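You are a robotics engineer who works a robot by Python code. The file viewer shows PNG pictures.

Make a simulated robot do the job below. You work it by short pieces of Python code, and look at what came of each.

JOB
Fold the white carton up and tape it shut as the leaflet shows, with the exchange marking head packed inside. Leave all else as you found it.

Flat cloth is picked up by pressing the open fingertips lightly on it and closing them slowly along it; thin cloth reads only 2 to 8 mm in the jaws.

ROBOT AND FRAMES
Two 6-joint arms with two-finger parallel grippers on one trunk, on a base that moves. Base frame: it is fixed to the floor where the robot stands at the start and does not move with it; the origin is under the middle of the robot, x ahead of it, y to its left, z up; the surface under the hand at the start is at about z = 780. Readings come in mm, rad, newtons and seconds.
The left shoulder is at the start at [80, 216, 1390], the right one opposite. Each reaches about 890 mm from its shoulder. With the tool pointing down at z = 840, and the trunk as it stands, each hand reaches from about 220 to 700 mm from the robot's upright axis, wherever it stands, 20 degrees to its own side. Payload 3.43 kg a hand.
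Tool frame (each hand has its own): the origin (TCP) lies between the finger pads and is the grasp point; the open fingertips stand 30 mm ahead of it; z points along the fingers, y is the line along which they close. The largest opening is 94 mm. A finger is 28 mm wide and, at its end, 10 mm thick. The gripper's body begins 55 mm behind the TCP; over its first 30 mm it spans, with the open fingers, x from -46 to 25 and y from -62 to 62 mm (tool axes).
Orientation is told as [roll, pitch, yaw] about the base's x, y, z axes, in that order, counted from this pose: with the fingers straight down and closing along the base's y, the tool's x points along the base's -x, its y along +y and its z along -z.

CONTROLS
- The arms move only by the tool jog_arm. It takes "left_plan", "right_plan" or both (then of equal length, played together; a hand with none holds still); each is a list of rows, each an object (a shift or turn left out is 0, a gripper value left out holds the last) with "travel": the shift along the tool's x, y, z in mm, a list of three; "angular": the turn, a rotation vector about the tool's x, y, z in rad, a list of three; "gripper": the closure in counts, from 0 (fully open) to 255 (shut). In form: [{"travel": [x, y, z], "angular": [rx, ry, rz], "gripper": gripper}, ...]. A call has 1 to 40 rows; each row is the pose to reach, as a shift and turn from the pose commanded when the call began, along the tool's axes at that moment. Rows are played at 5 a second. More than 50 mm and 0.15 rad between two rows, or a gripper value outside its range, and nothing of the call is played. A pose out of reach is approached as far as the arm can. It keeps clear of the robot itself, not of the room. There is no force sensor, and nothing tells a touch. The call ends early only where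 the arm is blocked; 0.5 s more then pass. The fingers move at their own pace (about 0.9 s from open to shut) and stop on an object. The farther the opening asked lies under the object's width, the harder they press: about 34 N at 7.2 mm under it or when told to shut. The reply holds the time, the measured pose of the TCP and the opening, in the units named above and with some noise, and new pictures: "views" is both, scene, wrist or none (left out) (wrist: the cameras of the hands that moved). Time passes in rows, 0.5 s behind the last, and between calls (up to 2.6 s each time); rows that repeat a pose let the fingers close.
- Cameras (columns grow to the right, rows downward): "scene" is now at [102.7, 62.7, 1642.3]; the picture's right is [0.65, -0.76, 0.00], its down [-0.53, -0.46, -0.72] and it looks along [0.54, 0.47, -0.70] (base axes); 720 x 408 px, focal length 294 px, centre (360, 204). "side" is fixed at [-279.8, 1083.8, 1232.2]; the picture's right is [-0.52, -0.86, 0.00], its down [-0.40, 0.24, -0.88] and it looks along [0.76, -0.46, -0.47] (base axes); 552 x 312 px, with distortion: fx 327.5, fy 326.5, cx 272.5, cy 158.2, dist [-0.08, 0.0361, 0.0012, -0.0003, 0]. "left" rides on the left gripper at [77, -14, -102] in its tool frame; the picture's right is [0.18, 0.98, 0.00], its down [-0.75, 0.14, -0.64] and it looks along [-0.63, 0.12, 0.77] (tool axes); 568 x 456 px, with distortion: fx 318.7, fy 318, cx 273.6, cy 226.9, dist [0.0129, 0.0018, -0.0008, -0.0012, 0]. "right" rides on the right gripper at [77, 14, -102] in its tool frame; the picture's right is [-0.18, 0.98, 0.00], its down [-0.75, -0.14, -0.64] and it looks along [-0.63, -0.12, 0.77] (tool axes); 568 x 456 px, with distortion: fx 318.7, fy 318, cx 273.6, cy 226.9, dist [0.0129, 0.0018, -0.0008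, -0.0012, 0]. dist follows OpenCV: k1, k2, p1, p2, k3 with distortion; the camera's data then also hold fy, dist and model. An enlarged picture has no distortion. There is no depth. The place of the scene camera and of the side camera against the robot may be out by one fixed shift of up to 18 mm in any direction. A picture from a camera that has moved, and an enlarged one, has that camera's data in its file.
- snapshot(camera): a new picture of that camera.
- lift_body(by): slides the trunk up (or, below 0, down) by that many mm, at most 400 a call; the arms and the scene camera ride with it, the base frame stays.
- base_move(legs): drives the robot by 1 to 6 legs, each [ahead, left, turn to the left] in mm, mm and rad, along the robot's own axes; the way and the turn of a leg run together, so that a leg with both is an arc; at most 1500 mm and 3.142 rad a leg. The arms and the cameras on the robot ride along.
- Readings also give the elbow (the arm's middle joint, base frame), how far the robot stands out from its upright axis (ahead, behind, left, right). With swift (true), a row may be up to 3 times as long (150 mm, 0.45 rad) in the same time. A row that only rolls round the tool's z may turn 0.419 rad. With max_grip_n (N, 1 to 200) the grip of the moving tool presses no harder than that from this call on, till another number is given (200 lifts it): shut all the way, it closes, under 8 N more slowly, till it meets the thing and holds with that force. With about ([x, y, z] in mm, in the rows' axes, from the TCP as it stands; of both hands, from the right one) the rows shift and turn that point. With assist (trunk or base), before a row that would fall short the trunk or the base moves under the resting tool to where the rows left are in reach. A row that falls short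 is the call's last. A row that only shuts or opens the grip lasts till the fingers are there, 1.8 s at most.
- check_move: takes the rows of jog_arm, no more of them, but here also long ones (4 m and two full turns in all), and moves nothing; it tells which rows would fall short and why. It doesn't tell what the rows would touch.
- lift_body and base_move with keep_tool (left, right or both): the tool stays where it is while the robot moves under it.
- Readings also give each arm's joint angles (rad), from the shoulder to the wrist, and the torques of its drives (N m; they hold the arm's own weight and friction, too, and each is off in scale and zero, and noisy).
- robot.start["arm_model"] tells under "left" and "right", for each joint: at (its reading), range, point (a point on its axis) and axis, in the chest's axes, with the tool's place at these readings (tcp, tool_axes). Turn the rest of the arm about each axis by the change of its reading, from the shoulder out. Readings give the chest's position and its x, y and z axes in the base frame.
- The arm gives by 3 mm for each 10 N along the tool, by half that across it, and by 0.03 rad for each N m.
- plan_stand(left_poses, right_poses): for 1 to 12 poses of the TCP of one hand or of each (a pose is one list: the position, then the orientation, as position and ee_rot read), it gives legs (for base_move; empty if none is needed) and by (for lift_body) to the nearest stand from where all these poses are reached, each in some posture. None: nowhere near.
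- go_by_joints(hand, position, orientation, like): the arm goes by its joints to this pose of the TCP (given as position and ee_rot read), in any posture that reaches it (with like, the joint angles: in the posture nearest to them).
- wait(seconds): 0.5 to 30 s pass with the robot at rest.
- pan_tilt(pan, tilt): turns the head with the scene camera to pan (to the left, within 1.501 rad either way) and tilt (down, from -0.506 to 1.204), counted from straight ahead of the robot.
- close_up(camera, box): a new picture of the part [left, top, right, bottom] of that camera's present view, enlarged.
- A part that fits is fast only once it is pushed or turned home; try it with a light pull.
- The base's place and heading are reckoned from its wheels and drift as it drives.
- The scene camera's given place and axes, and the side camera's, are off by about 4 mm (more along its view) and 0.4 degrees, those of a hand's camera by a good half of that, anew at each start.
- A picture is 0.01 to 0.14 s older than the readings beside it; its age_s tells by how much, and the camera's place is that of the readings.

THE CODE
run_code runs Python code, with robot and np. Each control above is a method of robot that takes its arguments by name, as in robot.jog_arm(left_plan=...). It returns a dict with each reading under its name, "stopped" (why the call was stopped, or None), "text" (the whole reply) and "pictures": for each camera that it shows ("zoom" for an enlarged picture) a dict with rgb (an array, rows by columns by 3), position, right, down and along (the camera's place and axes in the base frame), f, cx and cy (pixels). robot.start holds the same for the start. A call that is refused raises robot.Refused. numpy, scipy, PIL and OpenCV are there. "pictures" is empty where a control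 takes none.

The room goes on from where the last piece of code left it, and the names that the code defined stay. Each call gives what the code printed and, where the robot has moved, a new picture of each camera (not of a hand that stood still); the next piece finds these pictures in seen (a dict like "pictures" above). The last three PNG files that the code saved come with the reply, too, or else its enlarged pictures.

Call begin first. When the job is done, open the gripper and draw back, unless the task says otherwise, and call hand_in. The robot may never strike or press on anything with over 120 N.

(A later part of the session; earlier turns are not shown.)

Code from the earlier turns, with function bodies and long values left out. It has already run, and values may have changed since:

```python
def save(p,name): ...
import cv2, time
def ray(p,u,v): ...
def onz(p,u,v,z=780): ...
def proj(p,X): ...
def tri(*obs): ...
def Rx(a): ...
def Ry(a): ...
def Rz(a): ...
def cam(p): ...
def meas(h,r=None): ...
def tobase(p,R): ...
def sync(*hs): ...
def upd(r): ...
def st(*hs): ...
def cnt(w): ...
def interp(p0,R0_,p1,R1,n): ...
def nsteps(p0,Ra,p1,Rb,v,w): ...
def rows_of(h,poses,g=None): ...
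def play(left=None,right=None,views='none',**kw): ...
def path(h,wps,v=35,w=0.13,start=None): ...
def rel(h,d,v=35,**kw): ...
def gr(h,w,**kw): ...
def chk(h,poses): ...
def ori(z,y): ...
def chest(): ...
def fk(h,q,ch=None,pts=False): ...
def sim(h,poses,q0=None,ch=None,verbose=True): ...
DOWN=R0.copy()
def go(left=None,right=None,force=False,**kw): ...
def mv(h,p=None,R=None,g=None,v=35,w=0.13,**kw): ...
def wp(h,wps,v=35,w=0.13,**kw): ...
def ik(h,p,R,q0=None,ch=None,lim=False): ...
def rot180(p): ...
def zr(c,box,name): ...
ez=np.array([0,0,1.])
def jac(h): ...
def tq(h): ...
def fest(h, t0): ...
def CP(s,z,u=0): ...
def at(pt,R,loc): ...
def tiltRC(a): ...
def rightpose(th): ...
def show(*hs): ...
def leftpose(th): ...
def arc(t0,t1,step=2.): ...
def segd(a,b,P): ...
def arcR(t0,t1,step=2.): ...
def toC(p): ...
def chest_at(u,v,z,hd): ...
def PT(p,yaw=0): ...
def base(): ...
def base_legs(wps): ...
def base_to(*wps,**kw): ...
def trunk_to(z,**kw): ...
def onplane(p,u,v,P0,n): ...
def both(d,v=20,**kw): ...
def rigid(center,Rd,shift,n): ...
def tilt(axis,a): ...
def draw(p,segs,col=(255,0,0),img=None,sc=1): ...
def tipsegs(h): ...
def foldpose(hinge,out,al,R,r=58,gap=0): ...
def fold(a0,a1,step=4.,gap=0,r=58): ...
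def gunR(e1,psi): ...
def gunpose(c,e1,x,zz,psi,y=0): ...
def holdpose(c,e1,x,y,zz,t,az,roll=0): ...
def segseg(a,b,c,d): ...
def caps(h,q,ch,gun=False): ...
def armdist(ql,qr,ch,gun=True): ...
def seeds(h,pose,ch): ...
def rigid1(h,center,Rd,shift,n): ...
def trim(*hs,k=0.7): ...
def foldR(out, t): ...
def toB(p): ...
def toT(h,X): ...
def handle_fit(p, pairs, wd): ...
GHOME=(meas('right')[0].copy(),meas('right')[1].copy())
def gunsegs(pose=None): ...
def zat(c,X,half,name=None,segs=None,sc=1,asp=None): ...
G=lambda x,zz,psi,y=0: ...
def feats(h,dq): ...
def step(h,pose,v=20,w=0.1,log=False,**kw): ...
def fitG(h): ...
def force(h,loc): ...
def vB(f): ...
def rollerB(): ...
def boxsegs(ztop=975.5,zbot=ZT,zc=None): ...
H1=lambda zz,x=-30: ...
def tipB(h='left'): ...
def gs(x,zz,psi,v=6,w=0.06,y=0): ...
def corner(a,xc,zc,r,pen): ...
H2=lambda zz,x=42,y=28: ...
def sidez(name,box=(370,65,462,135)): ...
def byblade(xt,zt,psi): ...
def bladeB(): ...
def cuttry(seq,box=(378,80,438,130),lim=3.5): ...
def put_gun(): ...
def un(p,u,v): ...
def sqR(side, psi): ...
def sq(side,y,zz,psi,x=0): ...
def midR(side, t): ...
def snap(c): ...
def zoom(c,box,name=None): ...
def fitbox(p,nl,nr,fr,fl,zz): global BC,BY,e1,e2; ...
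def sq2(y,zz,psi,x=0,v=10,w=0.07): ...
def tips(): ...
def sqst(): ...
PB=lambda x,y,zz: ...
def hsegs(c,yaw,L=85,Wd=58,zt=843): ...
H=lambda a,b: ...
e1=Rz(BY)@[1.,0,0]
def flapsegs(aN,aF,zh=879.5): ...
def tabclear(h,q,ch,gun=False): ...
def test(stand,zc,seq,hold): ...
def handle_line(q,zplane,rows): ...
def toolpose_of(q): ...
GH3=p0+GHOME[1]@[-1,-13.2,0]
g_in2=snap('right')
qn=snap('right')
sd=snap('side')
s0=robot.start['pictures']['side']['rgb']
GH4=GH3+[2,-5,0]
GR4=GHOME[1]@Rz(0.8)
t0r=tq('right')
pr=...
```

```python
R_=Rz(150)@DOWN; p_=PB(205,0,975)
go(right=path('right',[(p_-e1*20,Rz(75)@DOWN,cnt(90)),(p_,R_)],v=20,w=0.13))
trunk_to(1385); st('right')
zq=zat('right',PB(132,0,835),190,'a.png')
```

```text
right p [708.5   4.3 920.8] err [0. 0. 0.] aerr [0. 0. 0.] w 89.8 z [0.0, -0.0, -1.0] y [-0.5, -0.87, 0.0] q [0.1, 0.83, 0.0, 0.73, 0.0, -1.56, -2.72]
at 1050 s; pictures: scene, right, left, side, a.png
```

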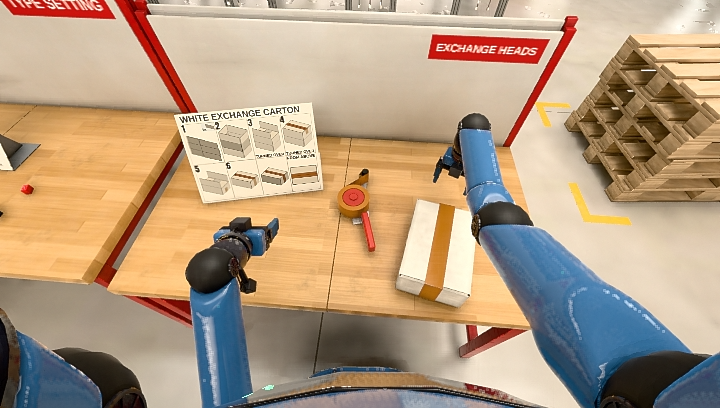

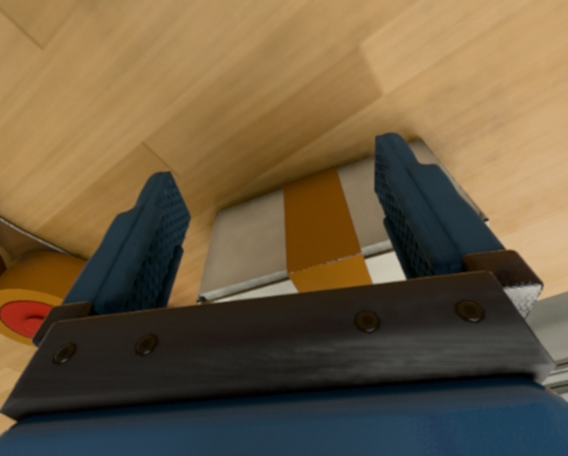

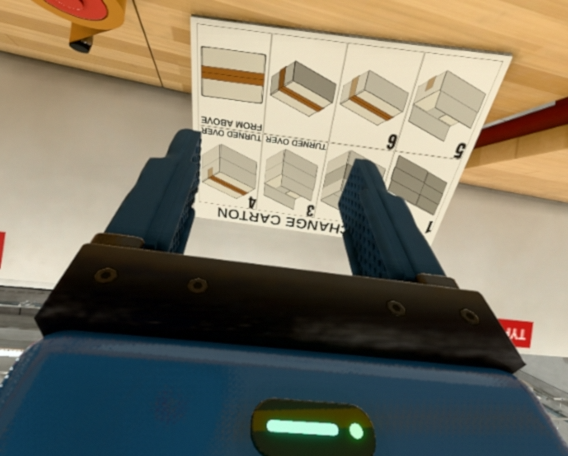

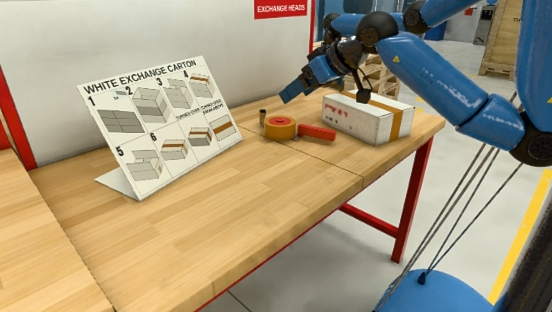

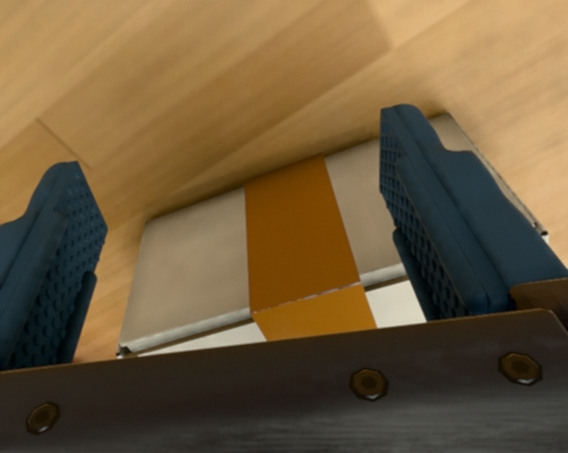

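```python
trunk_to(1460); b,_=base()
pr=path('right',[(PB(185,0,1000),Rz(75)@DOWN),(PB(150,0,1010),DOWN),(b+[470,-300,1090],PT(45),cnt(94))],v=22,w=0.12)
go(right=pr); gr('left',94)
base_to((-110,280,0)); st()
upd(robot.wait(seconds=8))
zq=zat('scene',[580,190,850],120,'b.png',sc=1.5)
sd=snap('side'); 
c=lambda im: cv2.resize(im[40:160,200:450],None,fx=4,fy=4,interpolation=cv2.INTER_CUBIC)
save(np.vstack([c(s0),c(sd['rgb'])]),'s.png'); sidez('a.png',(310,70,430,155));
```

```text
base (array([-113.6,  280.8,    0. ]), np.float64(-0.11459155902616475))
left p [ 331.7  529.3 1111. ] err [0. 0. 0.] aerr [0. 0. 0.] w 94.2 z [0.77, -0.0, -0.64] y [0.0, 1.0, -0.0] q [0.17, -0.32, 0.0, 2.45, 0.13, -1.26, -0.15]
right p [ 357.4  -22.4 1091.7] err [0. 0. 0.] aerr [0. 0. 0.] w 93.5 z [0.71, -0.0, -0.71] y [0.0, 1.0, 0.0] q [0.33, -0.18, 0.0, 2.31, 0.23, -1.39, -0.28]
at 1070 s; pictures: scene, right, left, side, b.png, s.png, a.png
```

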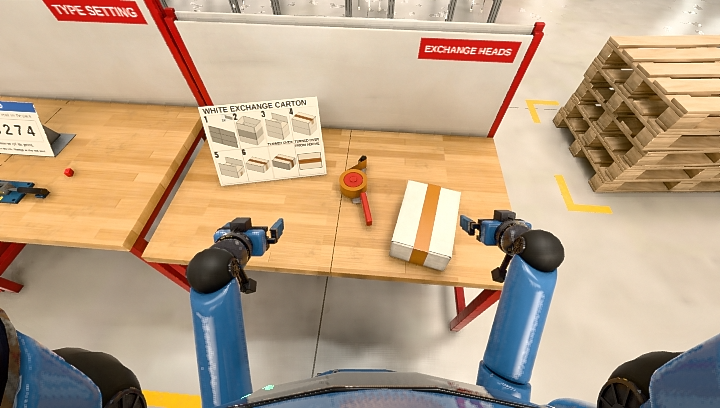

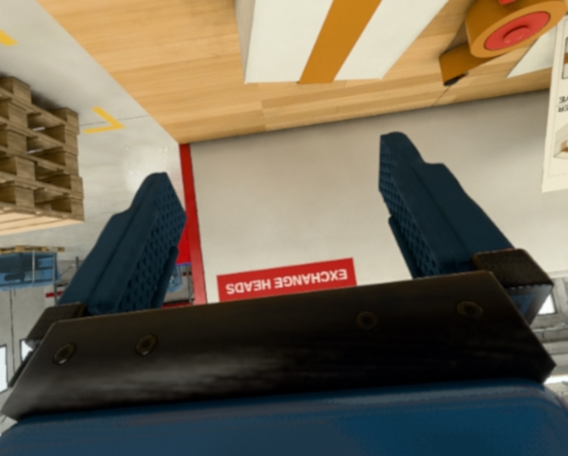

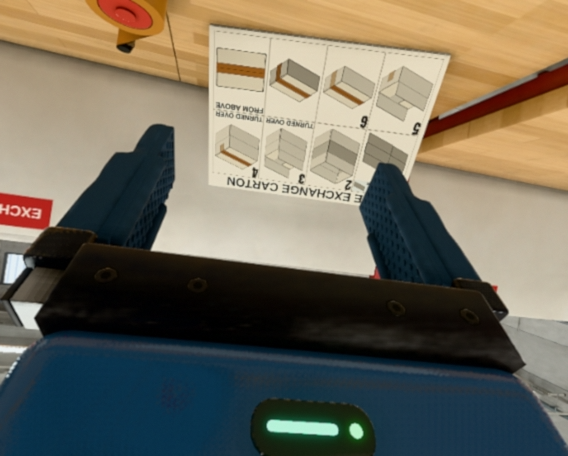

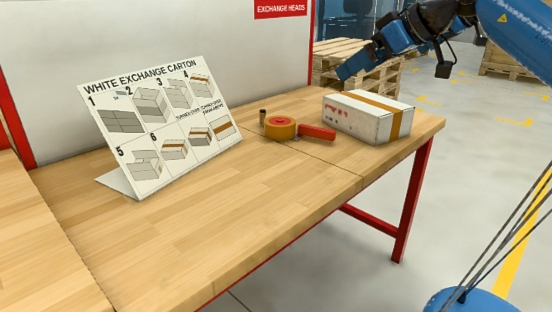

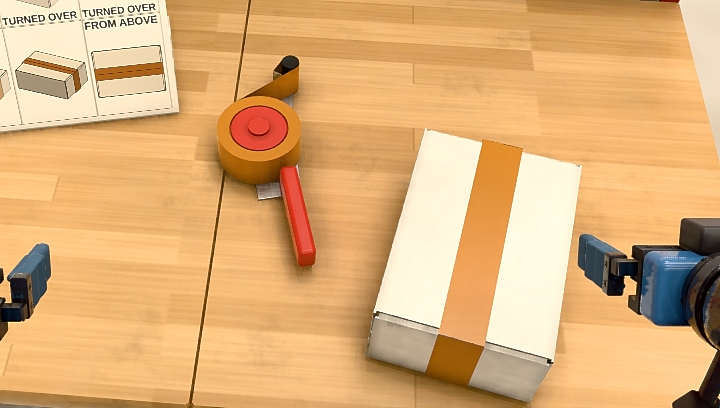

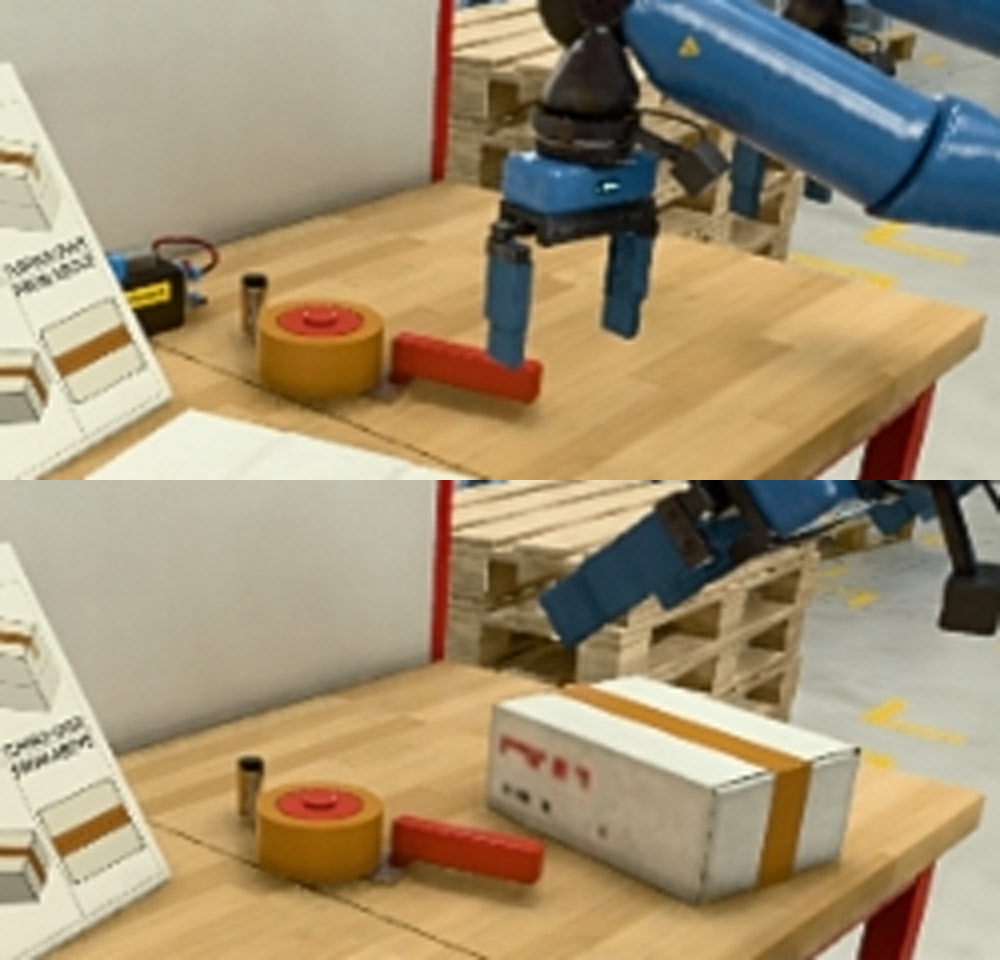

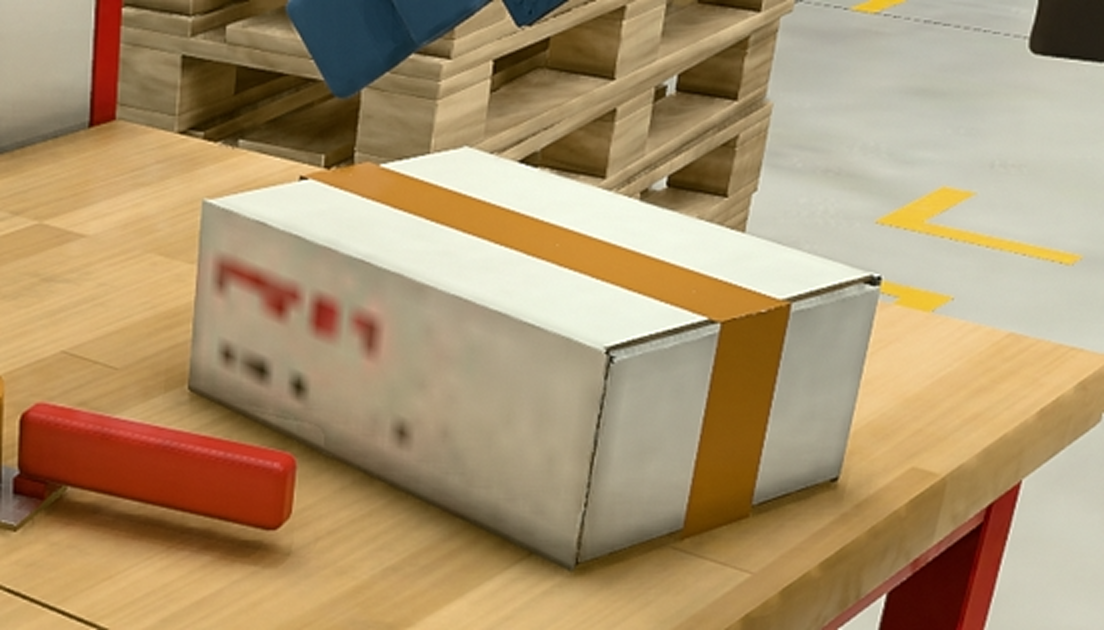

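Request:
hand_in()

```text
Handed in.
```

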